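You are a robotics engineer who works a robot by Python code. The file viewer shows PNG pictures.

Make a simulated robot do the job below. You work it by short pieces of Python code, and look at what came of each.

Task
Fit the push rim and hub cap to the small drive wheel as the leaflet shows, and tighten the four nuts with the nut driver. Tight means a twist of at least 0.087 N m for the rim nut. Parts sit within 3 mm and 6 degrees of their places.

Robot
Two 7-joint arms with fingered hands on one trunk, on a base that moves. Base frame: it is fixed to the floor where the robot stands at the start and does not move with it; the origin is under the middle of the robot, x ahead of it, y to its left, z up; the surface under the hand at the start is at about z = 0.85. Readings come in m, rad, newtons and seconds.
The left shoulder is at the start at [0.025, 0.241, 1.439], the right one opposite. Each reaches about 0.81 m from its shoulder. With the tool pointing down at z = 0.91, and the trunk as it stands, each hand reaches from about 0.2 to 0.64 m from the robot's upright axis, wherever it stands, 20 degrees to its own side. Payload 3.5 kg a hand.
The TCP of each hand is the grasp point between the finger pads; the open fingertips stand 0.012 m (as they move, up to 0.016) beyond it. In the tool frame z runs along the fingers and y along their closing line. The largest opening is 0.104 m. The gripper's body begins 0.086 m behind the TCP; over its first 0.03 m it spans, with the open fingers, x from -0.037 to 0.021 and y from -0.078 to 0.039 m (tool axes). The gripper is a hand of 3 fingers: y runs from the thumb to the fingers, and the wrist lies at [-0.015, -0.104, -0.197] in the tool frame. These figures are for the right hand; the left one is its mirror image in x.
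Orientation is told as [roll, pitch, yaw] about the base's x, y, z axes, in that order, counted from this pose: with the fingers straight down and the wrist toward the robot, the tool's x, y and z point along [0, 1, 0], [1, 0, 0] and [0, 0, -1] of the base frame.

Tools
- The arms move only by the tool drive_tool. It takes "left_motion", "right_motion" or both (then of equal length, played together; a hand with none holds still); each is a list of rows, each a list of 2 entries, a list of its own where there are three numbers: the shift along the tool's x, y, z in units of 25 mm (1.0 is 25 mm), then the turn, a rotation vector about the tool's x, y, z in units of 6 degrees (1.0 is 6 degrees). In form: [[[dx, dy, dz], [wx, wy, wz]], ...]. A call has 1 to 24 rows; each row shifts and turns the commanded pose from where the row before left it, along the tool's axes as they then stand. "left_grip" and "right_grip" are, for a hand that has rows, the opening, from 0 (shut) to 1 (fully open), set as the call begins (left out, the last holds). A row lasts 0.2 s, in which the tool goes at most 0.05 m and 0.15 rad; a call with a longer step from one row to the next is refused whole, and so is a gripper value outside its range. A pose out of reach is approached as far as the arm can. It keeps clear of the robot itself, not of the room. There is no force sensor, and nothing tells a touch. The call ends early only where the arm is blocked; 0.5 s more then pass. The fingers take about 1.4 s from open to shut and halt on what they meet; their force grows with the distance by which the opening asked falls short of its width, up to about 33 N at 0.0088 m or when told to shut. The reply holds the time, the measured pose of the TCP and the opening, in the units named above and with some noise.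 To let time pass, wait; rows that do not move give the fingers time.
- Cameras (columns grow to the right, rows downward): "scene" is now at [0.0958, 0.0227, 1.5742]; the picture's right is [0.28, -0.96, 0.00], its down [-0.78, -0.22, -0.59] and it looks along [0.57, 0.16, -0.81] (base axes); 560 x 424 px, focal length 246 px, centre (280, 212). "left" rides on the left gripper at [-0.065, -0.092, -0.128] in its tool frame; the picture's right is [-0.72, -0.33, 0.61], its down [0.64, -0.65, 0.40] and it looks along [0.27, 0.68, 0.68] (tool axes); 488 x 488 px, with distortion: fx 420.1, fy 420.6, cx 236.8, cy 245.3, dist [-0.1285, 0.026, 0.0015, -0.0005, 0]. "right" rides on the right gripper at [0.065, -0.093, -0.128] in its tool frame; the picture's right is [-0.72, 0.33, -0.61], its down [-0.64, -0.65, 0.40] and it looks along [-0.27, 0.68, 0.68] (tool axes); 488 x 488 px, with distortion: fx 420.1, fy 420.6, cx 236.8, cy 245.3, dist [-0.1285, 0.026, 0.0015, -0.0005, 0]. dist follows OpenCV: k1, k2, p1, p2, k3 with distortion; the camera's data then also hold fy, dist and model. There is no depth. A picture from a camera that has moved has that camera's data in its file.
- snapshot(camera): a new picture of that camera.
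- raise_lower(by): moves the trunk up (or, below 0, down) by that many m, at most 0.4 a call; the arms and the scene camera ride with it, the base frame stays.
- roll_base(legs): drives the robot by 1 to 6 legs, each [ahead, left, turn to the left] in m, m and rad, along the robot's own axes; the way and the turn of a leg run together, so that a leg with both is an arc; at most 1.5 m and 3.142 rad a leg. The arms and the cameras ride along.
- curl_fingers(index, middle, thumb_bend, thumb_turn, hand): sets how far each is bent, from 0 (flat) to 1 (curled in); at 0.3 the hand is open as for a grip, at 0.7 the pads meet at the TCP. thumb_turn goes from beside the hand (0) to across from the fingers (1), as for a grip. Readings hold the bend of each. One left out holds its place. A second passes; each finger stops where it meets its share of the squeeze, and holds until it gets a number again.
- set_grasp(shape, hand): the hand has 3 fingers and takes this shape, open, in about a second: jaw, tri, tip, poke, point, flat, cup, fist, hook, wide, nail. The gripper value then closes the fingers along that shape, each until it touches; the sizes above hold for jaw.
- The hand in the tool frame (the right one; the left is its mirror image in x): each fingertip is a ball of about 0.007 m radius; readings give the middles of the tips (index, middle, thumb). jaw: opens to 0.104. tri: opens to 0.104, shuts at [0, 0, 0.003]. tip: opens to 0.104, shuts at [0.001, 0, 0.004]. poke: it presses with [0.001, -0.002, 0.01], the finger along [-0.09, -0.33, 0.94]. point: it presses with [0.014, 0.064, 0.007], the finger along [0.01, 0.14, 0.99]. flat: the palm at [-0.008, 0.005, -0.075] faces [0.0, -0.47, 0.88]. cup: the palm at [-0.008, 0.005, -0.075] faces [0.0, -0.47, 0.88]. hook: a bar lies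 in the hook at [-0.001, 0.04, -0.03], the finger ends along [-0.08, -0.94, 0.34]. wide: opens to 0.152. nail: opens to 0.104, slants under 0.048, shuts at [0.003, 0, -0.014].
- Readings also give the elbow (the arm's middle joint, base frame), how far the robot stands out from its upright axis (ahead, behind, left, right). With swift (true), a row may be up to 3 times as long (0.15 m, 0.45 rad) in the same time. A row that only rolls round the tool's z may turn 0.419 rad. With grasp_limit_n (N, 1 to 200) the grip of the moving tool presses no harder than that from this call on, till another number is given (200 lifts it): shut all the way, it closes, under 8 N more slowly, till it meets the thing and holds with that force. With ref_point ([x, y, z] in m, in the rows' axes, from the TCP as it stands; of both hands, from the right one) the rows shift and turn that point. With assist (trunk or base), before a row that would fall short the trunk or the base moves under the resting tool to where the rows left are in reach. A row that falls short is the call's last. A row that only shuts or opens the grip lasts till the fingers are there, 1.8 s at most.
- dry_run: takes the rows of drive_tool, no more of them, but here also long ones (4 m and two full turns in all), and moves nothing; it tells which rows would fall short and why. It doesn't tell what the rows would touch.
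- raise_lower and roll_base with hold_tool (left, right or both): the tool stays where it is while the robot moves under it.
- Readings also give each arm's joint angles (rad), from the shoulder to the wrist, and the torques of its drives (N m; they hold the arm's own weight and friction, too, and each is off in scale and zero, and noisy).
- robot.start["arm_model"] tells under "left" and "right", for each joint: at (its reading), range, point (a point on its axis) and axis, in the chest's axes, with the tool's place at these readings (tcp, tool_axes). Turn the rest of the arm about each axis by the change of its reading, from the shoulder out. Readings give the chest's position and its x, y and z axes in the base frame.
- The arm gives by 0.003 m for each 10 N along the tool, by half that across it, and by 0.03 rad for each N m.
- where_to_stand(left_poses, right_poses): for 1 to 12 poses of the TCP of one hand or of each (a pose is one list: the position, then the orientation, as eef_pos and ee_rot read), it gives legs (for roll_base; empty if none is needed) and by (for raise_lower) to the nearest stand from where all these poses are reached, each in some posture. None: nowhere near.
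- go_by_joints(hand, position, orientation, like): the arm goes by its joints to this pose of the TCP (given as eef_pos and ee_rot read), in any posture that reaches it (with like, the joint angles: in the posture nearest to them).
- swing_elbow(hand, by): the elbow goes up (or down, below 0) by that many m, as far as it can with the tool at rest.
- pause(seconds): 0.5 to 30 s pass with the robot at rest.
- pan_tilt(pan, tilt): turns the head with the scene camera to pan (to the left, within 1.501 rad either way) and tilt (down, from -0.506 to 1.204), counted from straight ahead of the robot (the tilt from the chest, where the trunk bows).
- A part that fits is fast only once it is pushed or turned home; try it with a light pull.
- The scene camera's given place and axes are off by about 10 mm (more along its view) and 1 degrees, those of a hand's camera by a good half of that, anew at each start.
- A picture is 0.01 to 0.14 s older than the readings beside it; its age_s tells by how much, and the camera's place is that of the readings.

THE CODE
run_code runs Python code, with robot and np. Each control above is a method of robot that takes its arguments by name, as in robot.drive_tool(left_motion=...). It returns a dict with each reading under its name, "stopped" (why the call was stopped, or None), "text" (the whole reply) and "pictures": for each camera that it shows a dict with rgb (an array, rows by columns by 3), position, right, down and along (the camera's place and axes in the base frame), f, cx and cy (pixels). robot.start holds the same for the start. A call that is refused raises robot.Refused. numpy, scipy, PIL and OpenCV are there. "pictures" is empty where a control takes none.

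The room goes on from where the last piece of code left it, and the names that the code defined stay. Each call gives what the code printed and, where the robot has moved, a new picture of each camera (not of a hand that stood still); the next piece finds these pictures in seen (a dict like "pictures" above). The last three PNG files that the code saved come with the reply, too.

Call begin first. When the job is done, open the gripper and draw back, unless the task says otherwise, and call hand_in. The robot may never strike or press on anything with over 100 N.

Request:
begin()

```text
The code runs in /workdir/runs/start0.
time_s: 0.0
left_eef_pos: [0.4363, 0.1842, 1.1576]
left_ee_rot: [0.0, 0.0, -0.001]
left_finger_gap: 0.1038
left_shape: jaw
left_bend: [0.3, 0.3, 0.3, 0.97]
left_fingertips: [[-0.0068, 0.0575, 0.0028], [0.0104, 0.0592, 0.0037], [-0.0007, -0.0597, 0.002]]
left_joint angles: [0.358, 0.258, -0.321, 2.182, 0.141, -1.806, 0.419]
left_joint torques: [6.32, 0.15, 3.14, 3.05, -0.15, 0.49, 0.09]
left_elbow: [0.1504, 0.3098, 1.1702]
right_eef_pos: [0.427, -0.1565, 1.2068]
right_ee_rot: [0.0, 0.0, -0.001]
right_finger_gap: 0.1034
right_shape: jaw
right_bend: [0.3, 0.3, 0.3, 0.97]
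right_fingertips: [[0.0052, 0.059, 0.0034], [-0.0112, 0.0585, 0.0039], [0.0001, -0.0594, 0.0019]]
right_joint angles: [0.485, 0.159, -0.363, 2.232, 0.093, -2.011, 0.426]
right_joint torques: [7.58, -0.71, 1.76, 2.84, -0.17, 0.65, 0.07]
right_elbow: [0.1851, -0.278, 1.1833]
trunk travel left (down, up): [-0.534, 0.22]
robot x, y, heading: [0.0002, 0.0025, 0.0]
stands out: [0.511, 0.24, 0.372, 0.339]
chest position: [0.0066, 0.0009, 1.4409]
chest axes: [[0.9999, 0.0, -0.0149], [0.0, 1.0, 0.0], [0.0149, 0.0, 0.9999]]
head pan, tilt: [0.279, 0.941]
at 0 s; pictures: scene, right, left
```

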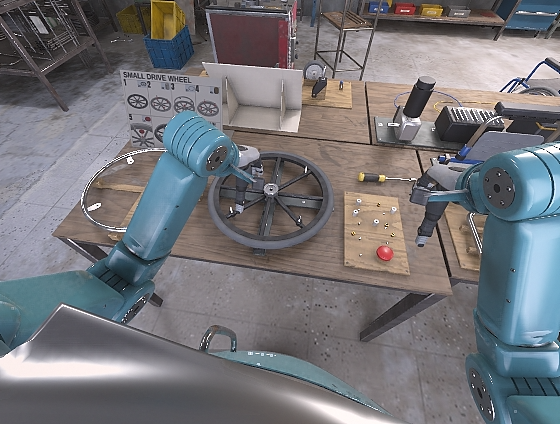

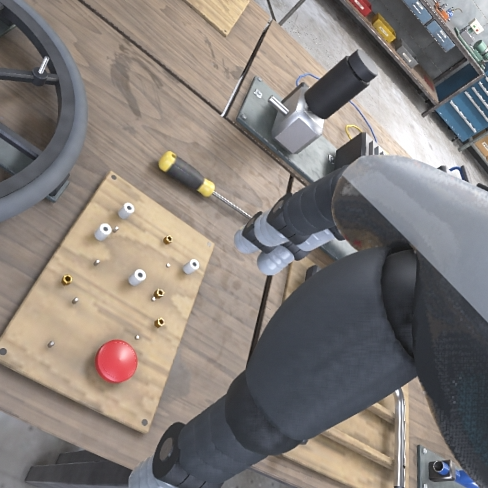

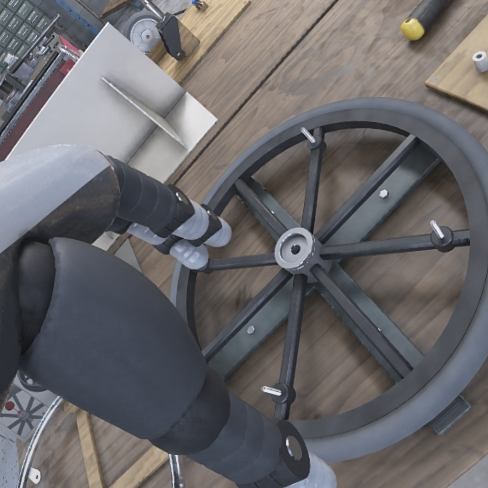

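```python
import cv2, json
from PIL import Image
s=robot.start
print(s.keys())
for k,v in s['pictures'].items():
    print(k,{kk:(vv if kk!='rgb' else vv.shape) for kk,vv in v.items()})
print(s['arm_model'])
def save(im,name,scale=1,crop=None):
    if crop is not None:
        x0,y0,x1,y1=crop; im=im[y0:y1,x0:x1]
    if scale!=1: im=cv2.resize(im,None,fx=scale,fy=scale,interpolation=cv2.INTER_CUBIC)
    Image.fromarray(im).save(name)
save(s['pictures']['scene']['rgb'],'a.png',3,(40,40,460,300))
save(s['pictures']['right']['rgb'],'b.png',3,(0,120,280,450))
```

```text
dict_keys(['stopped', 'text', 'time_s', 'left_eef_pos', 'left_ee_rot', 'left_finger_gap', 'left_shape', 'left_bend', 'left_fingertips', 'left_joint angles', 'left_joint torques', 'left_elbow', 'right_eef_pos', 'right_ee_rot', 'right_finger_gap', 'right_shape', 'right_bend', 'right_fingertips', 'right_joint angles', 'right_joint torques', 'right_elbow', 'trunk travel left (down, up)', 'robot x, y, heading', 'stands out', 'chest position', 'chest axes', 'head pan, tilt', 'pictures', 'arm_model'])
scene {'position': array([0.0958, 0.0227, 1.5742]), 'right': array([ 0.2764, -0.9611,  0.    ]), 'down': array([-0.7768, -0.2234, -0.5888]), 'along': array([ 0.5659,  0.1627, -0.8083]), 'f': 246.2, 'cx': 280.0, 'cy': 212.0, 'age_s': 0.026, 'rgb': (424, 560, 3)}
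right {'position': array([ 0.3331, -0.0919,  1.3355]), 'right': array([ 0.3246, -0.7189,  0.6147]), 'down': array([-0.6535, -0.6402, -0.4037]), 'along': array([ 0.6838, -0.2706, -0.6777]), 'f': 420.1, 'cx': 236.8, 'cy': 245.3, 'fy': 420.6, 'dist': array([-0.1285,  0.026 ,  0.0015, -0.0005,  0.    ]), 'model': 'radial', 'age_s': 0.032, 'rgb': (488, 488, 3)}
left {'position': array([0.3427, 0.1217, 1.2858]), 'right': array([-0.3275, -0.7185, -0.6136]), 'down': array([-0.6523,  0.6417, -0.4033]), 'along': array([ 0.6835,  0.2682, -0.6789]), 'f': 420.1, 'cx': 236.8, 'cy': 245.3, 'fy': 420.6, 'dist': array([-0.1285,  0.026 ,  0.0015, -0.0005,  0.    ]), 'model': 'radial', 'age_s': 0.055, 'rgb': (488, 488, 3)}
{'left': {'at': [0.35692, 0.25866, -0.32062, 2.18079, 0.14172, -1.80572, 0.41975], 'range': [[-1.15192, 2.96706], [-0.40143, 2.56563], [-2.56563, 2.56563], [0.03491, 2.51327], [-2.86234, 2.86234], [-2.00713, 2.00713], [-3.00197, 3.00197]], 'point': [[0.02, 0.1735, 0.0], [0.02, 0.2405, 0.0], [0.0506, 0.2637, -0.082], [0.1482, 0.3089, -0.2658], [0.221, 0.2746, -0.218], [0.3267, 0.1996, -0.08], [0.3605, 0.1996, -0.1235]], 'axis': [[0.0, -1.0, 0.0], [0.937, 0.0, 0.3494], [-0.3378, -0.2558, 0.9058], [-0.2104, -0.9175, -0.3376], [-0.5584, 0.3962, -0.7288], [-0.3217, -0.9132, -0.25], [-0.6137, 0.0001, 0.7895]], 'slides': [False, False, False, False, False, False, False], 'tcp': [0.4341, 0.1845, -0.2757], 'tool_axes': [[0.0, 1.0, -0.0001], [0.9999, 0.0, 0.0149], [0.0149, -0.0001, -0.9999]]}, 'right': {'at': [0.48468, 0.15882, -0.3632, 2.23297, 0.09215, -2.0101, 0.42569], 'range': [[-1.15192, 2.96706], [-0.40143, 2.56563], [-2.56563, 2.56563], [0.03491, 2.51327], [-2.86234, 2.86234], [-2.00713, 2.00713], [-3.00197, 3.00197]], 'point': [[0.02, -0.1735, 0.0], [0.02, -0.2405, 0.0],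 [0.0616, -0.2548, -0.0791], [0.1833, -0.2781, -0.2524], [0.2435, -0.2422, -0.1904], [0.3174, -0.1714, -0.0311], [0.3511, -0.1715, -0.0746]], 'axis': [[0.0, -1.0, 0.0], [-0.8848, 0.0, -0.466], [0.4601, -0.1581, -0.8737], [0.2454, -0.923, 0.2963], [0.3901, 0.3738, 0.8415], [0.326, -0.9108, 0.2535], [0.6135, -0.0002, -0.7897]], 'slides': [False, False, False, False, False, False, False], 'tcp': [0.4247, -0.1564, -0.2268], 'tool_axes': [[0.0001, 1.0, -0.0001], [0.9999, -0.0001, 0.0147], [0.0147, -0.0001, -0.9999]]}}
at 0 s; pictures: a.png, b.png
```

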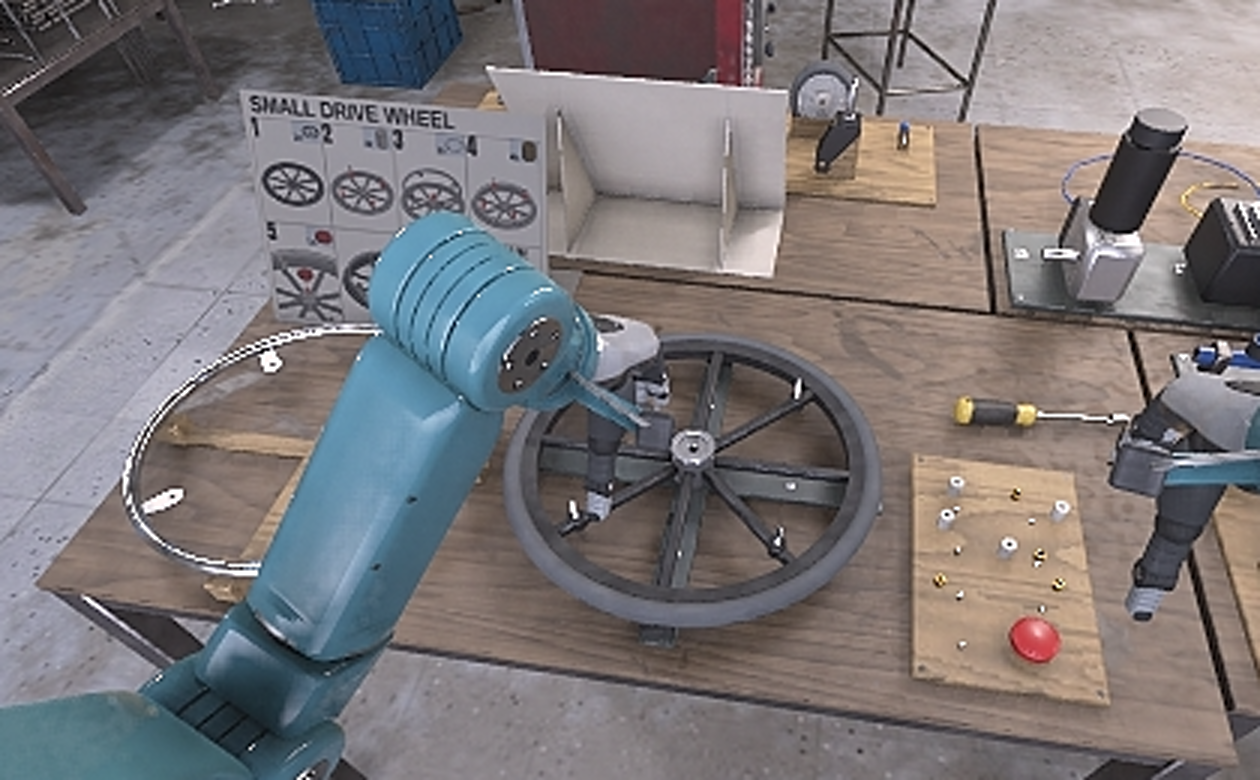

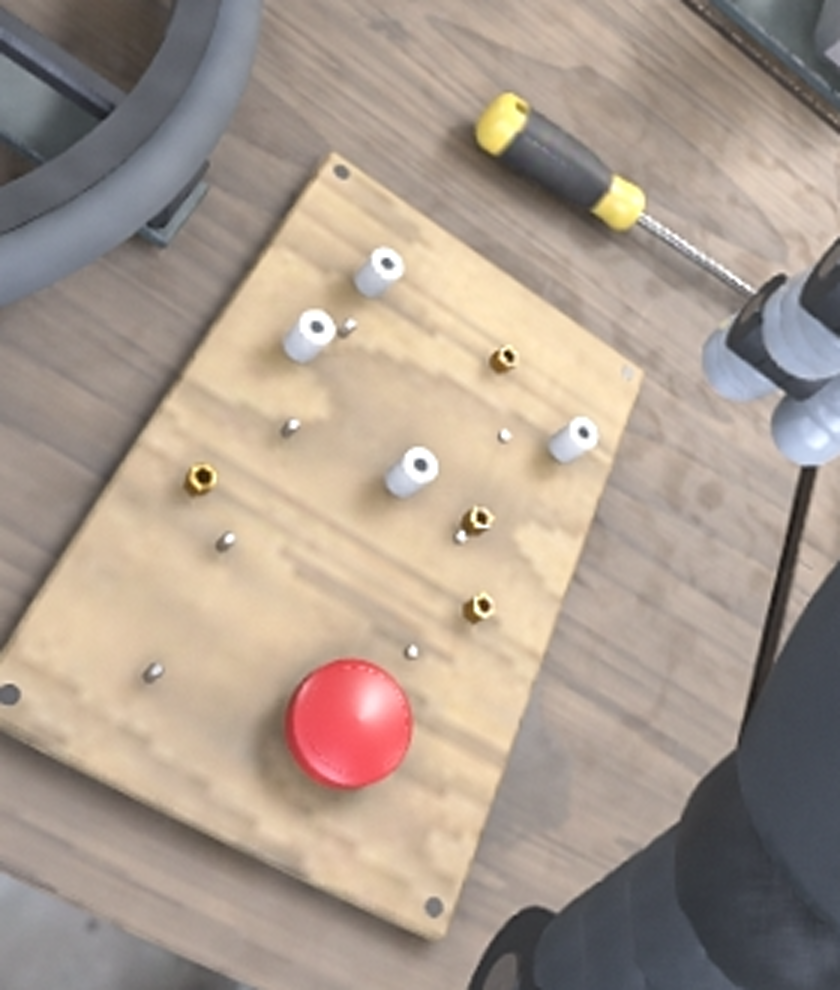

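```python
lib = r'''
import cv2, time, numpy as np
from PIL import Image, ImageDraw
from scipy.spatial.transform import Rotation as Rot
from scipy.optimize import least_squares
np.set_printoptions(precision=4,suppress=True,linewidth=150)
R0=np.array([[0,1,0],[1,0,0],[0,0,-1.]]).T
def rpy2R(rpy): return Rot.from_euler('xyz',rpy).as_matrix()@R0
def R2rpy(R): return Rot.from_matrix(R@R0.T).as_euler('xyz')
def Rd(r=0,p=0,y=0): return rpy2R(np.radians([r,p,y]))
def Rax(ax,deg): 
    ax=np.array(ax,float); return Rot.from_rotvec(ax/np.linalg.norm(ax)*np.radians(deg)).as_matrix()
def unit(v): v=np.array(v,float); return v/np.linalg.norm(v)
ST={'last':robot.start}
def upd(r):
    if 'left_eef_pos' in r: ST['last']=r
    if r.get('stopped'): print('STOPPED:',r['stopped'])
    return r
def pose(h,r=None):
    r=r or ST['last']
    return np.array(r[h+'_eef_pos'],float),rpy2R(r[h+'_ee_rot'])
def show(h=None):
    r=ST['last']
    for hh in ([h] if h else ['left','right']):
        print(hh,'p',np.array(r[hh+'_eef_pos']),'rpy',np.round(np.degrees(r[hh+'_ee_rot']),1),'gap',r[hh+'_finger_gap'],'q',r[hh+'_joint angles'],'t',r['time_s'])
def mkrows(p0,Ra,p1,Rb,step=0.03,astep=0.12,n=None):
    rv=Rot.from_matrix(Ra.T@Rb).as_rotvec()
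    if n is None: n=int(max(1,np.ceil(np.linalg.norm(p1-p0)/step),np.ceil(np.linalg.norm(rv)/astep)))
    rows=[];R=Ra.copy();dR=Rot.from_rotvec(rv/n).as_matrix()
    for i in range(n):
        d=R.T@((p1-p0)/n)
        rows.append([list(map(float,d/0.025)),list(map(float,np.degrees(rv/n)/6))])
        R=R@dR
    return rows
ZR=[[0.,0.,0.],[0.,0.,0.]]
def drive(h,rows,grip=None,**kw):
    r=None
    for i in range(0,len(rows),24):
        a={h+'_motion':rows[i:i+24]}
        if grip is not None: a[h+'_grip']=float(grip)
        r=upd(robot.drive_tool(**a,**kw))
        if r.get('stopped'): break
    return r
def move(h,p=None,R=None,grip=None,step=0.03,astep=0.12,n=None,**kw):
    p0,Ra=pose(h)
    p=p0 if p is None else np.array(p,float); R=Ra if R is None else R
    return drive(h,mkrows(p0,Ra,p,R,step,astep,n),grip,**kw)
def rel(h,d,step=0.03,grip=None,n=None,**kw):
    p0,Ra=pose(h)
    return drive(h,mkrows(p0,Ra,p0+np.array(d,float),Ra,step,0.12,n),grip,**kw)
def dry(h,p,R):
    p0,Ra=pose(h)
    rows=mkrows(p0,Ra,np.array(p,float),R,n=12)
    r=robot.dry_run(**{h+'_motion':rows}); return r['text']
def grip(h,g,**kw): return drive(h,[ZR],g,**kw)
def save(im,name,scale=1,crop=None):
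    if crop is not None:
        x0,y0,x1,y1=[int(v) for v in crop]; im=im[max(y0,0):y1,max(x0,0):x1]
    if scale!=1: im=cv2.resize(im,None,fx=scale,fy=scale,interpolation=cv2.INTER_CUBIC)
    Image.fromarray(im).save(name)
def Kd(c):
    K=np.array([[c['f'],0,c['cx']],[0,c.get('fy',c['f']),c['cy']],[0,0,1.]])
    return K,np.array(c.get('dist',np.zeros(5)),float)
def camR(c): return np.array([c['right'],c['down'],c['along']],float).T
def ray(c,u,v):
    K,d=Kd(c)
    xy=cv2.undistortPointsIter(np.array([[[u,v]]],float),K,d,None,None,(cv2.TERM_CRITERIA_COUNT|cv2.TERM_CRITERIA_EPS,30,1e-9))[0,0]
    return np.array(c['position'],float),unit(camR(c)@np.array([xy[0],xy[1],1]))
def onz(c,u,v,z):
    o,d=ray(c,u,v); return o+d*(z-o[2])/d[2]
def proj(c,P):
    P=np.atleast_2d(np.array(P,float)); K,d=Kd(c)
    Q=(P-np.array(c['position']))@camR(c)
    return cv2.projectPoints(Q.reshape(-1,1,3),np.zeros(3),np.zeros(3),K,d)[0].reshape(-1,2)
def tri(obs):
    A=np.zeros((3,3));b=np.zeros(3);rs=[ray(*o) for o in obs]
    for o,d in rs:
        M=np.eye(3)-np.outer(d,d);A+=M;b+=M@o
    P=np.linalg.solve(A,b)
    return P,np.array([np.linalg.norm(np.cross(P-o,d)) for o,d in rs])
def snap(cam):
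    r=upd(robot.snapshot(camera=cam)); c=r['pictures'][cam]; return c
'''
open('lib.py','w').write(lib); exec(lib)
c=s['pictures']['scene']
for n,uv in dict(leafletBL=(132,146),leafletBR=(222,143),hub=(271,189),cap=(385,253),drv=(361,177),rimL=(82,200)).items():
    print(n,onz(c,*uv,0.85))
print(tri([(c,385,253),(s['pictures']['right'],116,361)]))
print(tri([(c,271,189),(s['pictures']['left'],294,246)]))
print(tri([(c,361,177),(s['pictures']['right'],167,161),(s['pictures']['left'],412,29)]))
r=robot.snapshot(camera='scene'); print(r.keys()); print(r['text'])
```

```text
leafletBL [0.7727 0.9138 0.85  ]
leafletBR [0.9047 0.5312 0.85  ]
hub [0.6999 0.233  0.85  ]
cap [ 0.5388 -0.2045  0.85  ]
drv [ 0.8626 -0.099   0.85  ]
rimL [0.4502 0.902  0.85  ]
(array([ 0.5351, -0.2068,  0.8544]), array([0.0038, 0.0038]))
(array([0.5208, 0.17  , 1.0686]), array([0.0025, 0.0025]))
(array([ 0.8366, -0.1005,  0.8771]), array([0.006 , 0.0057, 0.0046]))
dict_keys(['stopped', 'text', 'taken', 'pictures'])
taken
at 0 s; pictures: none, as the robot has not moved
```

```python
CAM={'left':dict(p=np.array([-0.065,-0.092,-0.128])),'right':dict(p=np.array([0.065,-0.093,-0.128]))}
for h in CAM:
    p,R=pose(h,s); c=s['pictures'][h]
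    CAM[h]['R']=R.T@camR(c); CAM[h]['p']=R.T@(c['position']-p); CAM[h]['c']={k:v for k,v in c.items() if k!='rgb'}
    print(h,CAM[h]['p'],CAM[h]['R'].T)
def virt(h,p,R):
    c=dict(CAM[h]['c']); Rc=R@CAM[h]['R']; c['position']=np.array(p)+R@CAM[h]['p']; c['right'],c['down'],c['along']=Rc.T; return c
L=[[0.77,0.91,0.85],[0.90,0.53,0.85],[0.83,0.72,0.98],[0.8,0.92,1.1],[0.93,0.54,1.1]]
for p,rpy in [([0.55,0.5,1.12],(0,-20,35)),([0.55,0.5,1.15],(0,-15,45)),([0.52,0.58,1.15],(0,-20,40))]:
    print(proj(virt('left',p,Rd(*rpy)),L).round()); print(dry('left',p,Rd(*rpy)))
```

```text
left [-0.0626 -0.0935 -0.1282] [[-0.7188 -0.3268  0.6136]
 [ 0.641  -0.6529  0.4033]
 [ 0.2689  0.6832  0.6789]]
right [ 0.0645 -0.094  -0.1287] [[-0.7186  0.3253 -0.6147]
 [-0.6409 -0.6529  0.4037]
 [-0.2699  0.6841  0.6777]]
[[236. 324.]
 [469. 193.]
 [276. 213.]
 [122. 218.]
 [349.  21.]]
every row is in reach
left fingertips at the last pose, as now bent (base frame): [[0.598, 0.527, 1.137], [0.589, 0.542, 1.136], [0.504, 0.469, 1.098]]
[[260. 274.]
 [508. 172.]
 [310. 177.]
 [154. 169.]
 [406. -16.]]
every row is in reach
left fingertips at the last pose, as now bent (base frame): [[0.593, 0.536, 1.162], [0.582, 0.549, 1.161], [0.509, 0.461, 1.132]]
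[[302. 295.]
 [574. 165.]
 [365. 178.]
 [192. 179.]
 [468. -32.]]
every row is in reach
left fingertips at the last pose, as now bent (base frame): [[0.565, 0.612, 1.167], [0.555, 0.625, 1.166], [0.477, 0.545, 1.128]]
at 0 s; pictures: scene
```

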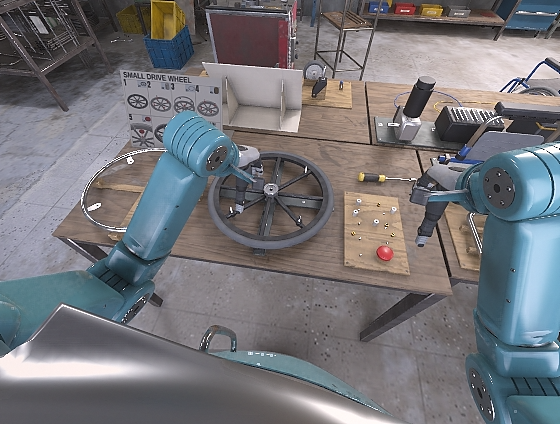

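```python
r=move('left',[0.55,0.5,1.15],Rd(0,-15,45)); show('left'); print(r['text'])
c=snap('left'); save(c['rgb'],'a.png',2.5)
```

```text
left p [0.5499 0.5001 1.1474] rpy [ -0.3 -14.7  44.8] gap 0.1038 q [0.478, 0.45, 0.065, 1.545, -0.136, -1.311, 0.642] t 3.0
time_s: 3.0
left_eef_pos: [0.5499, 0.5001, 1.1474]
left_ee_rot: [-0.006, -0.257, 0.782]
left_finger_gap: 0.1038
left_shape: jaw
left_bend: [0.3, 0.3, 0.3, 0.97]
left_fingertips: [[-0.0068, 0.0575, 0.0028], [0.0104, 0.0592, 0.0037], [-0.0007, -0.0597, 0.002]]
left_joint angles: [0.478, 0.45, 0.065, 1.545, -0.136, -1.311, 0.642]
left_joint torques: [8.15, 4.74, 3.24, 3.98, -0.35, 0.62, 0.18]
left_elbow: [0.1716, 0.3764, 1.2101]
right_eef_pos: [0.427, -0.1565, 1.2068]
right_ee_rot: [0.0, 0.0, -0.001]
right_finger_gap: 0.1034
right_shape: jaw
right_bend: [0.3, 0.3, 0.3, 0.97]
right_fingertips: [[0.0052, 0.059, 0.0034], [-0.0112, 0.0585, 0.0039], [0.0001, -0.0594, 0.0019]]
right_joint angles: [0.485, 0.159, -0.363, 2.232, 0.093, -2.011, 0.426]
right_joint torques: [7.61, -0.74, 1.79, 2.74, -0.16, 0.61, 0.08]
right_elbow: [0.1851, -0.278, 1.1833]
left joints allow a turn about the tool's z of: [2.094, -1.571]
trunk travel left (down, up): [-0.534, 0.22]
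robot x, y, heading: [0.0002, 0.0025, 0.0]
stands out: [0.606, 0.24, 0.564, 0.339]
chest position: [0.0066, 0.0009, 1.4408]
chest axes: [[0.9999, 0.0, -0.0149], [0.0, 1.0, 0.0], [0.0149, 0.0, 0.9999]]
head pan, tilt: [0.279, 0.941]
at 3 s; pictures: scene, left, a.png
```

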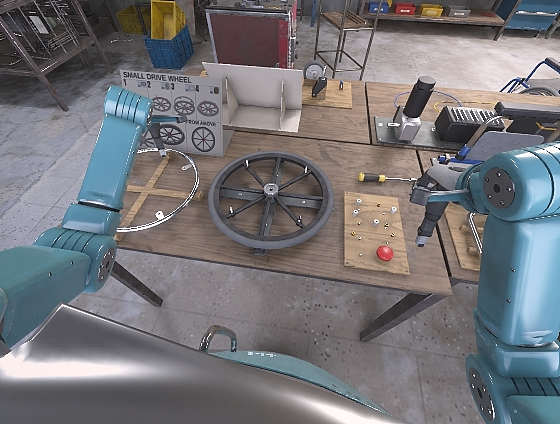

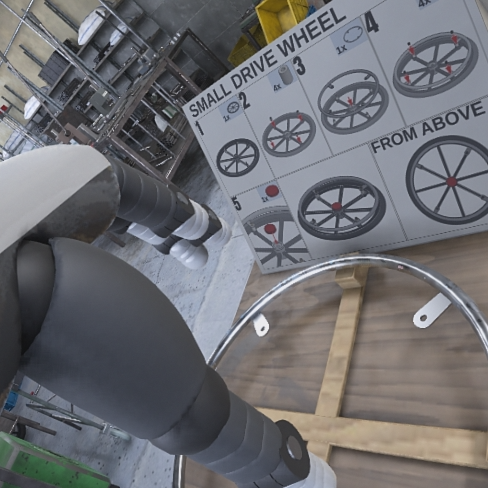

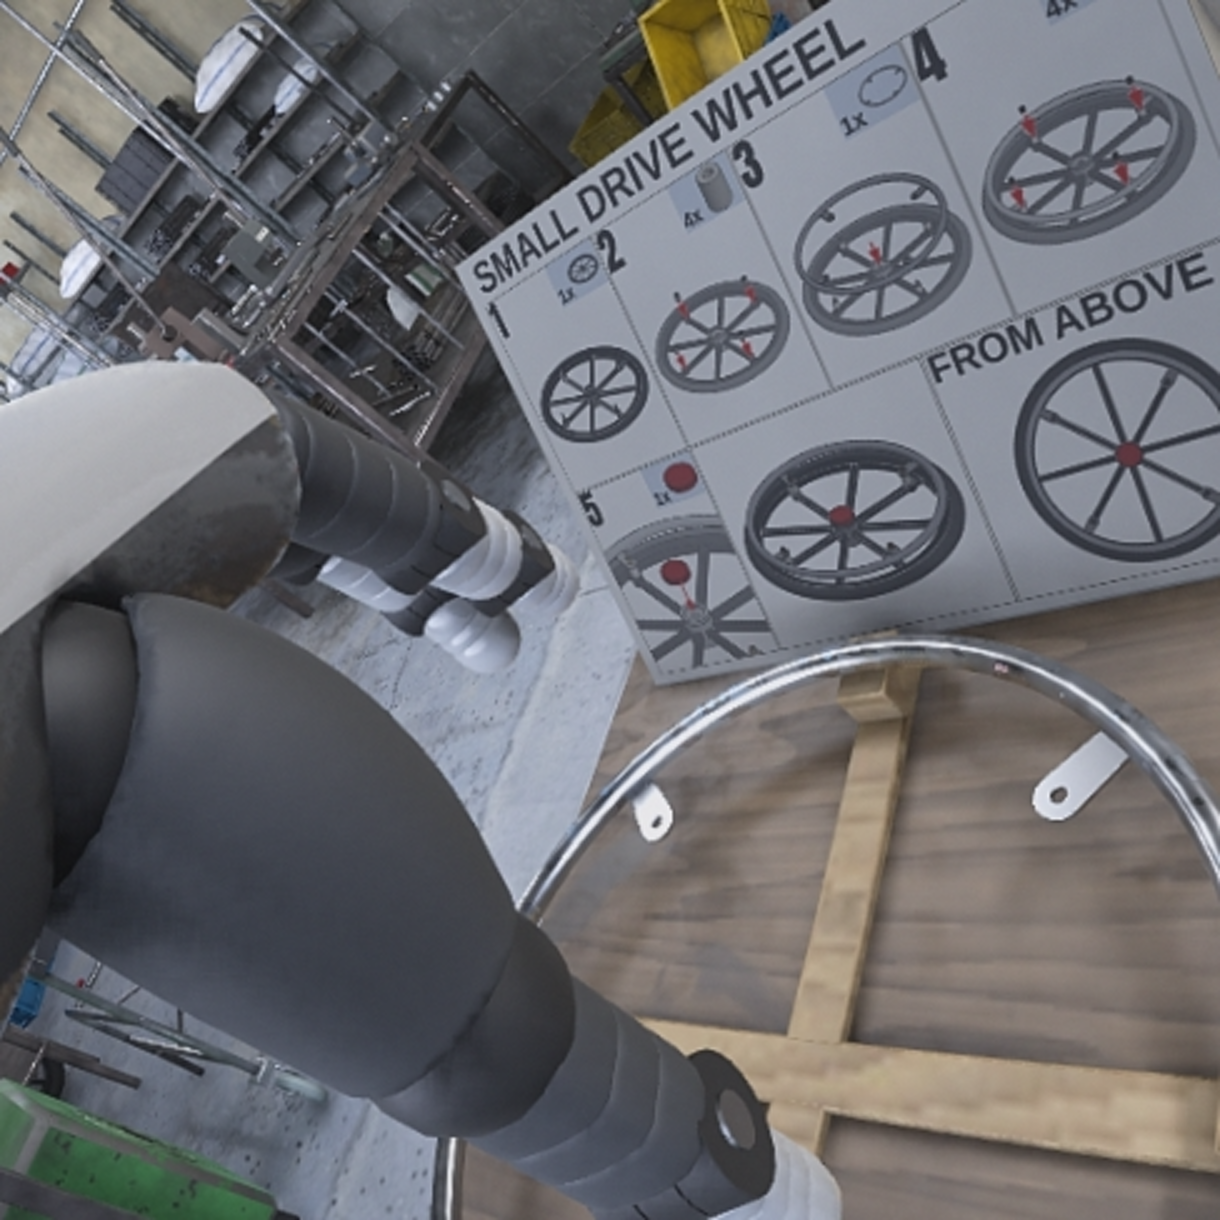

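```python
c1=c
r=move('left',[0.66,0.52,1.12],Rd(0,-22,28)); show('left')
c=snap('left'); save(c['rgb'],'a.png',2.5); c2=c
```

```text
left p [0.6554 0.5213 1.1204] rpy [  0.3 -21.9  28.3] gap 0.1038 q [0.766, 0.469, -0.065, 0.897, 0.038, -0.695, 0.4] t 4.2
at 4 s; pictures: scene, left, a.png
```

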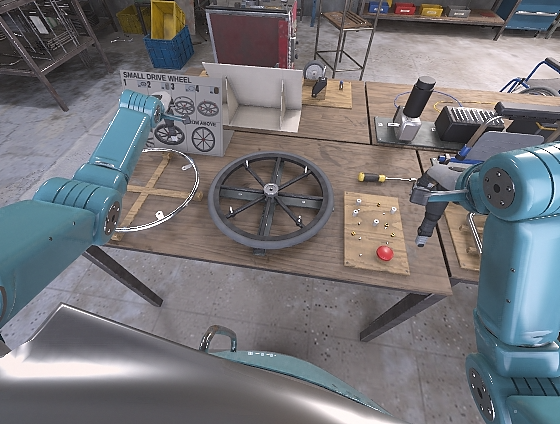

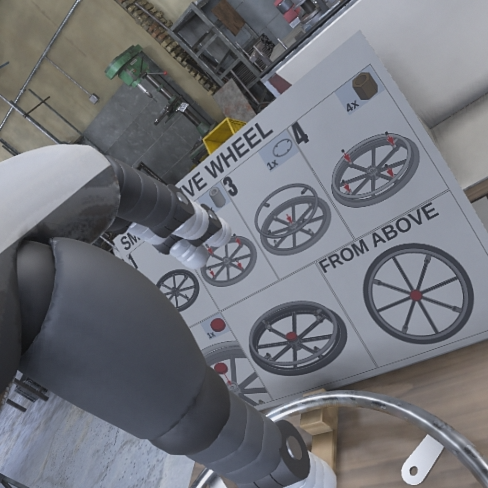

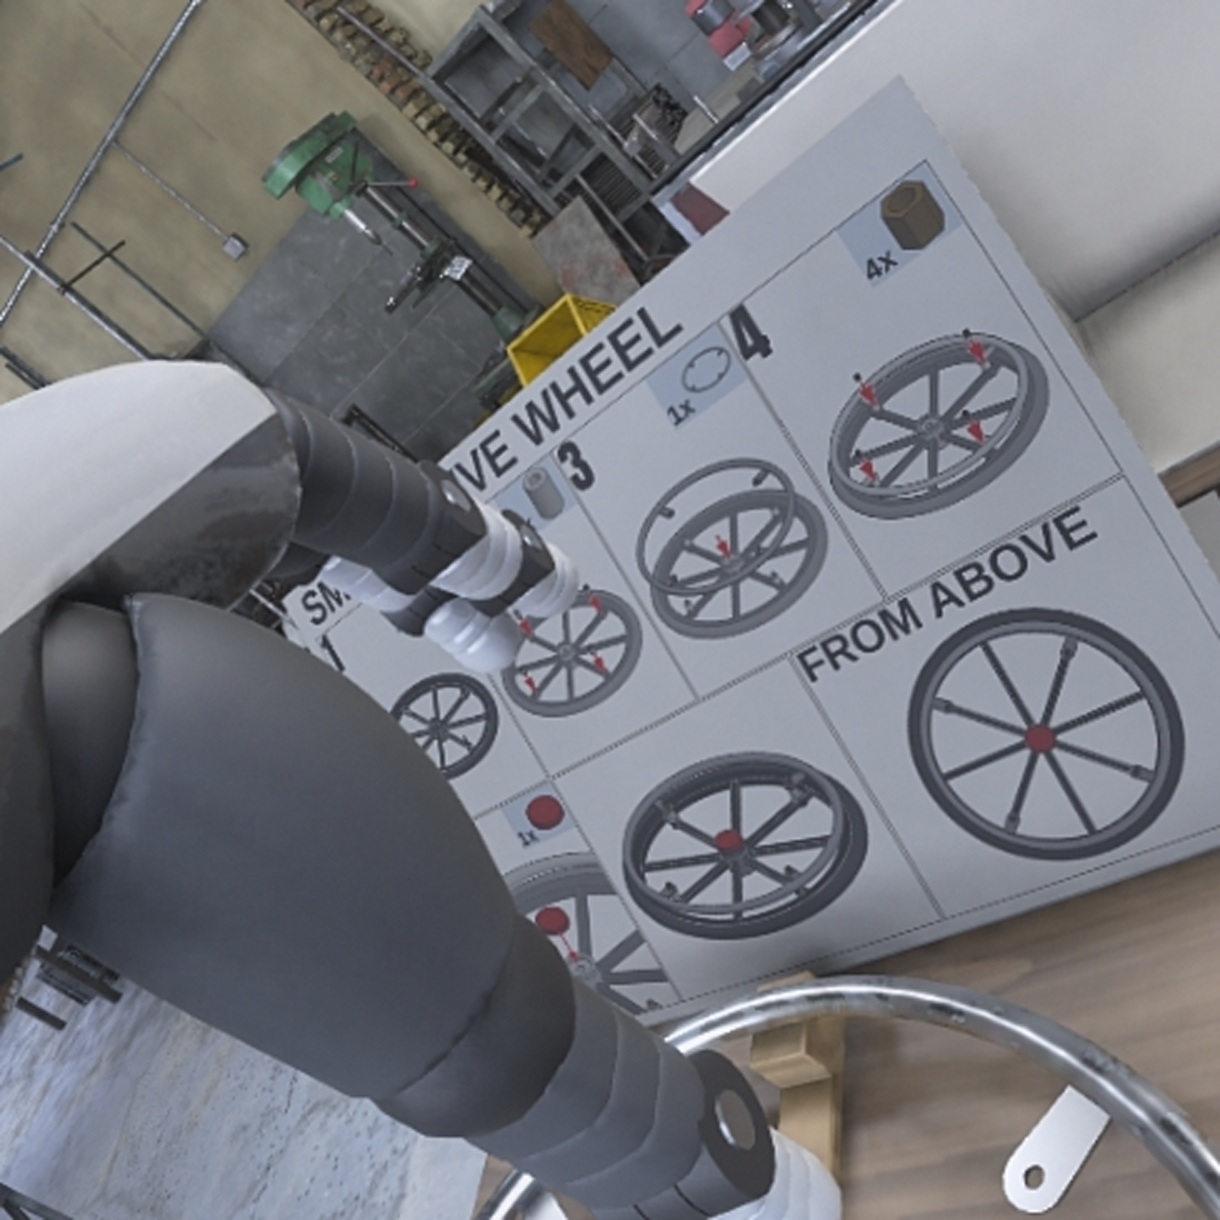

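```python
import datetime; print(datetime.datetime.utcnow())
def camrel(h,r,c):
    p,R=pose(h,r); return R.T@(c['position']-p), np.degrees(Rot.from_matrix(CAM[h]['R'].T@R.T@camR(c)).as_rotvec())
for i in range(4):
    r=upd(robot.pause(seconds=0.5)); c=snap('left')
    print(r['left_eef_pos'],r['left_ee_rot'],r['left_joint angles'],c['position'],c['along'],camrel('left',r,c),r['robot x, y, heading'])
for i in range(6):
    r=drive('left',[[[0,-0.4,0],[0,0,0]]]); c=r['pictures']['left']
    print(r['left_eef_pos'],r['left_ee_rot'],c['position'],c['along'],camrel('left',r,c),r['robot x, y, heading'],r['time_s'])
print(repr(c['position']), c['position'][0])
```

```text
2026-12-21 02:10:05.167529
[0.6556, 0.521, 1.1203] [0.006, -0.386, 0.494] [0.764, 0.469, -0.065, 0.897, 0.037, -0.695, 0.401] [0.5694 0.4011 1.205 ] [ 0.653   0.6605 -0.3707] (array([-0.0639, -0.0911, -0.1288]), array([ 0.0246,  0.0619, -0.0186])) [0.0002, 0.0025, 0.0]
[0.6556, 0.5209, 1.1202] [0.004, -0.383, 0.496] [0.764, 0.469, -0.065, 0.897, 0.038, -0.695, 0.401] [0.5694 0.4011 1.2049] [ 0.6529  0.6604 -0.371 ] (array([-0.0638, -0.0916, -0.1285]), array([ 0.1778, -0.0372,  0.0556])) [0.0002, 0.0025, 0.0]
[0.6557, 0.5209, 1.1202] [0.004, -0.383, 0.496] [0.764, 0.469, -0.065, 0.897, 0.038, -0.695, 0.401] [0.5695 0.4011 1.2049] [ 0.6529  0.6604 -0.3709] (array([-0.0638, -0.0916, -0.1285]), array([ 0.1795, -0.0392,  0.0529])) [0.0002, 0.0025, 0.0]
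[0.6557, 0.521, 1.1202] [0.004, -0.383, 0.496] [0.764, 0.469, -0.065, 0.897, 0.038, -0.695, 0.401] [0.5695 0.4011 1.2049] [ 0.6529  0.6605 -0.3709] (array([-0.0639, -0.0916, -0.1285]), array([ 0.1775, -0.043 ,  0.0586])) [0.0002, 0.0025, 0.0]
Traceback (most recent call last):
  File "code6", line 9, in <module>
    r=drive('left',[[[0,-0.4,0],[0,0,0]]]); c=r['pictures']['left']
                                              ~~~~~~~~~~~~~^^^^^^^^
KeyError: 'left'
at 7 s; pictures: scene, left
```

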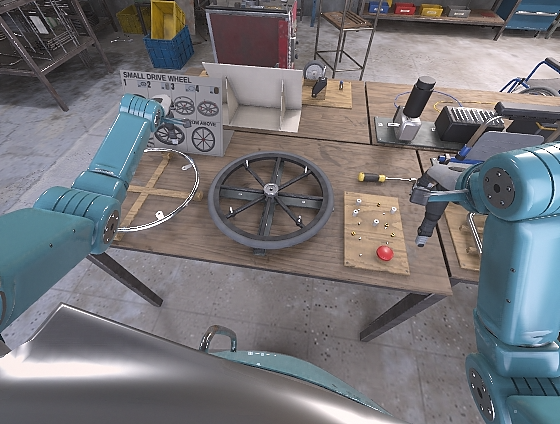

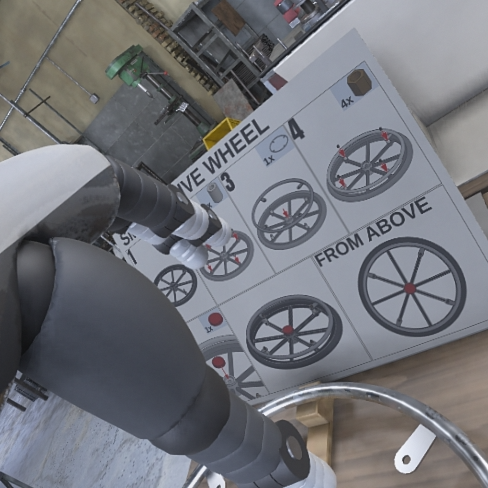

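```python
LOG=[]
for i in range(8):
    r=drive('left',[[[0,-0.4,0],[0,0,0]]]); c=snap('left'); LOG.append((r,c))
    print(r['left_eef_pos'],r['left_ee_rot'],c['position'],c['along'],camrel('left',r,c),r['robot x, y, heading'],r['time_s'])
print(repr(c['position']), c['position'][0])
print(np.diff([c['position'] for r,c in LOG],axis=0)*1000)
print(np.diff([r['left_eef_pos'] for r,c in LOG],axis=0)*1000)
```

```text
[0.6402, 0.513, 1.1142] [0.005, -0.387, 0.495] [0.553  0.3919 1.1989] [ 0.6531  0.6608 -0.3699] (array([-0.0645, -0.0924, -0.1294]), array([0.0316, 0.056 , 0.1009])) [0.0002, 0.0025, 0.0] 7.7
[0.6323, 0.5083, 1.1109] [0.005, -0.387, 0.495] [0.5449 0.3883 1.1935] [ 0.653   0.6602 -0.3712] (array([-0.0634, -0.0928, -0.1274]), array([-0.0094,  0.1241,  0.0259])) [0.0002, 0.0025, 0.0] 8.2
[0.6244, 0.5036, 1.1079] [0.007, -0.385, 0.491] [0.538  0.3844 1.191 ] [ 0.6533  0.6603 -0.3704] (array([-0.0635, -0.0915, -0.1272]), array([-0.0116, -0.0435, -0.1859])) [0.0002, 0.0025, 0.0] 8.9
[0.6163, 0.4999, 1.1031] [0.005, -0.386, 0.493] [0.5287 0.3783 1.187 ] [ 0.653   0.6604 -0.3705] (array([-0.065 , -0.0932, -0.1288]), array([-0.0277, -0.0132, -0.0497])) [0.0002, 0.0025, 0.0] 9.5
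[0.6092, 0.4942, 1.0994] [0.005, -0.386, 0.493] [0.5218 0.3748 1.1833] [ 0.6529  0.6608 -0.3702] (array([-0.0632, -0.0921, -0.1283]), array([-0.0287, -0.0442,  0.0388])) [0.0002, 0.0025, 0.0] 10.2
[0.6024, 0.4902, 1.0974] [0.005, -0.388, 0.493] [0.5136 0.3704 1.1808] [ 0.6527  0.661  -0.3701] (array([-0.0629, -0.0933, -0.1286]), array([-0.1198,  0.0154,  0.0047])) [0.0002, 0.0025, 0.0] 10.8
[0.5943, 0.4866, 1.0936] [0.004, -0.385, 0.495] [0.5063 0.3663 1.1774] [ 0.6528  0.6603 -0.3712] (array([-0.0635, -0.0933, -0.1285]), array([0.0449, 0.0062, 0.1235])) [0.0002, 0.0025, 0.0] 11.4
[0.5837, 0.4821, 1.0896] [0.004, -0.385, 0.495] [0.4977 0.3635 1.1726] [ 0.6523  0.6615 -0.3702] (array([-0.063 , -0.0912, -0.1268]), array([ 0.0373, -0.0832, -0.008 ])) [0.0002, 0.0025, 0.0] 12.0
array([0.4977, 0.3635, 1.1726]) 0.4977
[[-8.1 -3.6 -5.4]
 [-6.9 -3.9 -2.5]
 [-9.3 -6.1 -4. ]
 [-6.9 -3.5 -3.7]
 [-8.2 -4.4 -2.5]
 [-7.3 -4.1 -3.4]
 [-8.6 -2.8 -4.8]]
[[ -7.9  -4.7  -3.3]
 [ -7.9  -4.7  -3. ]
 [ -8.1  -3.7  -4.8]
 [ -7.1  -5.7  -3.7]
 [ -6.8  -4.   -2. ]
 [ -8.1  -3.6  -3.8]
 [-10.6  -4.5  -4. ]]
at 12 s; pictures: scene, left
```

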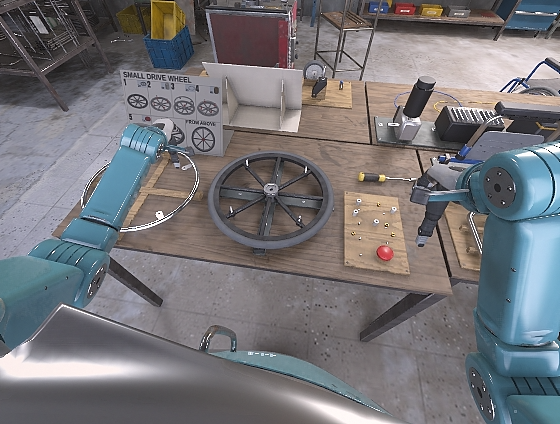

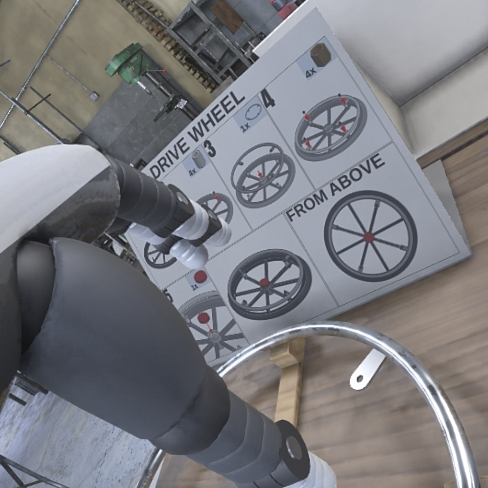

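```python
lib2=r'''
CMD={}
def sync(h):
    CMD[h]=pose(h)
def apply_rows(h,rows):
    p,R=CMD[h]; p=p.copy()
    for d,w in rows:
        p=p+R@(np.array(d)*0.025); R=R@Rot.from_rotvec(np.radians(np.array(w)*6)).as_matrix()
    CMD[h]=(p,R)
def err(h):
    p,R=pose(h); pc,Rc=CMD[h]
    return (p-pc)*1000, np.degrees(Rot.from_matrix(R@Rc.T).as_rotvec())
def drv(h,rows,grip=None,**kw):
    r=None
    for i in range(0,len(rows),24):
        a={h+'_motion':rows[i:i+24]}
        if grip is not None: a[h+'_grip']=float(grip)
        r=upd(robot.drive_tool(**a,**kw))
        apply_rows(h,rows[i:i+24])
        e,w=err(h)
        if r.get('stopped') or 'short' in r['text']:
            print('!!',[l for l in r['text'].split('\n') if 'short' in l or 'stop' in l.lower()],e,w); sync(h); ST['bad']=True; break
        if np.linalg.norm(e)>5 or np.linalg.norm(w)>2: print('note: pose error',h,e,w)
    return r
def go(h,p=None,R=None,grip=None,step=0.03,astep=0.12,n=None,**kw):
    p0,Ra=CMD[h]
    p=p0 if p is None else np.array(p,float); R=Ra if R is None else R
    return drv(h,mkrows(p0,Ra,p,R,step,astep,n),grip,**kw)
def gor(h,d,**kw): return go(h,CMD[h][0]+np.array(d,float),**kw)
def setgrip(h,g,**kw): return drv(h,[ZR],g,**kw)
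def st(h):
    r=ST['last']; e,w=err(h)
    print(h,'cmd',CMD[h][0],np.round(np.degrees(R2rpy(CMD[h][1])),1),'err mm',e.round(1),'deg',w.round(2),'gap',r[h+'_finger_gap'],'t',r['time_s'])
PICS=[]
def shot(cam,tag=''):
    c=dict(snap(cam)); c['cam']=cam; c['tag']=tag; c['r']={k:v for k,v in ST['last'].items() if k not in('pictures','arm_model')}
    if cam in CMD: c['cmd']=(CMD[cam][0].copy(),CMD[cam][1].copy())
    c['id']=len(PICS); PICS.append(c); return c
def sheet(ims,name,cols=3,scale=1):
    ims=[(c['rgb'] if isinstance(c,dict) else c) for c in ims]
    H=max(i.shape[0] for i in ims);W=max(i.shape[1] for i in ims)
    rows=(len(ims)+cols-1)//cols
    out=np.zeros((rows*H,cols*W,3),np.uint8)
    for k,i in enumerate(ims): out[k//cols*H:k//cols*H+i.shape[0],k%cols*W:k%cols*W+i.shape[1]]=i
    save(out,name,scale)
'''
open('lib2.py','w').write(lib2); exec(lib2)
sync('left'); CMD['right']=(pose('right')[0],Rd(0,0,0))
upd(robot.set_grasp(shape='flat',hand='left'))
go('left',[0.45,0.55,1.12],Rd(0,15,0)); st('left'); a=shot('left')
upd(robot.set_grasp(shape='fist',hand='left'))
b=shot('left')
upd(robot.set_grasp(shape='hook',hand='left'))
c=shot('left')
sheet([a,b,c],'a.png')
```

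```text
left cmd [0.45 0.55 1.12] [ 0. 15.  0.] err mm [-0.4  0.9 -2. ] deg [ 0.11  0.07 -0.43] gap 0.0 t 14.8
at 17 s; pictures: scene, left, a.png
```

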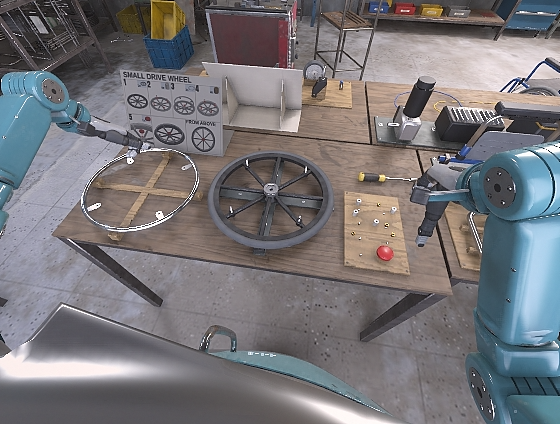

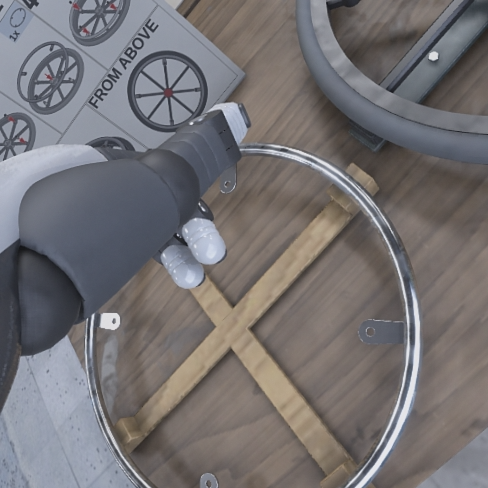

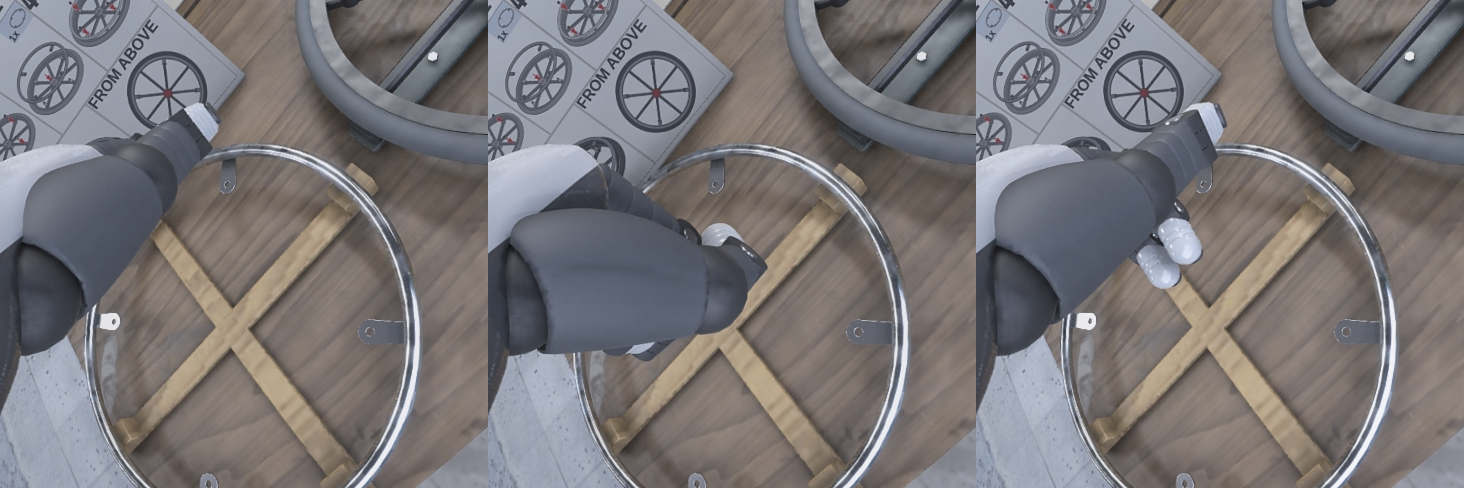

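```python
c=shot('scene'); S0=c
for n,uv in dict(FL=(55,235),FR=(450,295)).items(): print(n,onz(c,*uv,0.85))
upd(robot.set_grasp(shape='flat',hand='left')); upd(robot.set_grasp(shape='flat',hand='right'))
ims=[]
for p,rpy in [([0.45,0.55,1.12],(0,15,0)),([0.5,0.45,1.1],(0,10,25)),([0.52,0.35,1.1],(0,10,-20)),([0.5,0.2,1.1],(0,5,0)),([0.55,0.2,1.05],(0,5,20)),([0.52,0.1,1.1],(0,10,35))]:
    go('left',p,Rd(*rpy)); st('left'); ims.append(shot('left'))
go('left',[0.45,0.45,1.15],Rd(0,10,0))
sheet(ims,'a.png')
ims=[]
for p,rpy in [([0.48,-0.15,1.1],(0,5,0)),([0.52,-0.25,1.03],(0,5,25)),([0.52,-0.1,1.03],(0,5,-20)),([0.58,-0.13,1.0],(0,0,10)),([0.55,0.0,1.08],(0,0,55)),([0.5,0.1,1.1],(0,5,30))]:
    go('right',p,Rd(*rpy)); st('right'); ims.append(shot('right'))
sheet(ims,'b.png')
```

```text
FL [0.2976 0.8777 0.85  ]
FR [ 0.4515 -0.3914  0.85  ]
left cmd [0.45 0.55 1.12] [ 0. 15.  0.] err mm [-0.1  0.8 -2.2] deg [ 0.22  0.18 -0.17] gap 0.0 t 19.9
left cmd [0.5  0.45 1.1 ] [-0. 10. 25.] err mm [ 2.1  1.8 -3. ] deg [-0.01  0.28  0.13] gap 0.0 t 21.2
left cmd [0.52 0.35 1.1 ] [  0.  10. -20.] err mm [ 1.4  0.1 -3. ] deg [ 0.24  0.   -0.15] gap 0.0 t 23.2
left cmd [0.5 0.2 1.1] [0. 5. 0.] err mm [-0.1  0.4 -4.6] deg [0.17 0.16 0.21] gap 0.0 t 24.9
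note: pose error left [ 3.2 -0.1 -4.3] [ 0.2198  0.0636 -0.081 ]
left cmd [0.55 0.2  1.05] [ 0.  5. 20.] err mm [ 3.2 -0.1 -4.3] deg [ 0.22  0.06 -0.08] gap 0.0 t 26.1
note: pose error left [ 0.8 -0.5 -5. ] [ 0.4334  0.2665 -0.0244]
left cmd [0.52 0.1  1.1 ] [ 0. 10. 35.] err mm [ 0.8 -0.5 -5. ] deg [ 0.43  0.27 -0.02] gap 0.0 t 27.5
right cmd [ 0.48 -0.15  1.1 ] [0. 5. 0.] err mm [ 1.5 -0.1 -1.9] deg [ 0.06  0.1  -0.01] gap 0.0001 t 31.7
right cmd [ 0.52 -0.25  1.03] [-0.  5. 25.] err mm [-1.7 -0.8  1.4] deg [-0.09  0.07  0.04] gap 0.0001 t 33.2
right cmd [ 0.52 -0.1   1.03] [ -0.   5. -20.] err mm [ 0.5  1.9 -0.4] deg [-0.19 -0.01 -0.1 ] gap 0.0001 t 35.1
right cmd [ 0.58 -0.13  1.  ] [-0.  0. 10.] err mm [-1.3  0.2 -1.4] deg [-0.24  0.02  0.08] gap 0.0001 t 36.6
right cmd [0.55 0.   1.08] [ 0.  0. 55.] err mm [-2.1 -0.1 -0.1] deg [ 0.05 -0.03  0.  ] gap 0.0001 t 38.5
right cmd [0.5 0.1 1.1] [-0.  5. 30.] err mm [-0.  -3.7 -2.5] deg [-0.1  -0.4  -0.18] gap 0.0001 t 39.8
at 40 s; pictures: scene, right, left, a.png, b.png
```

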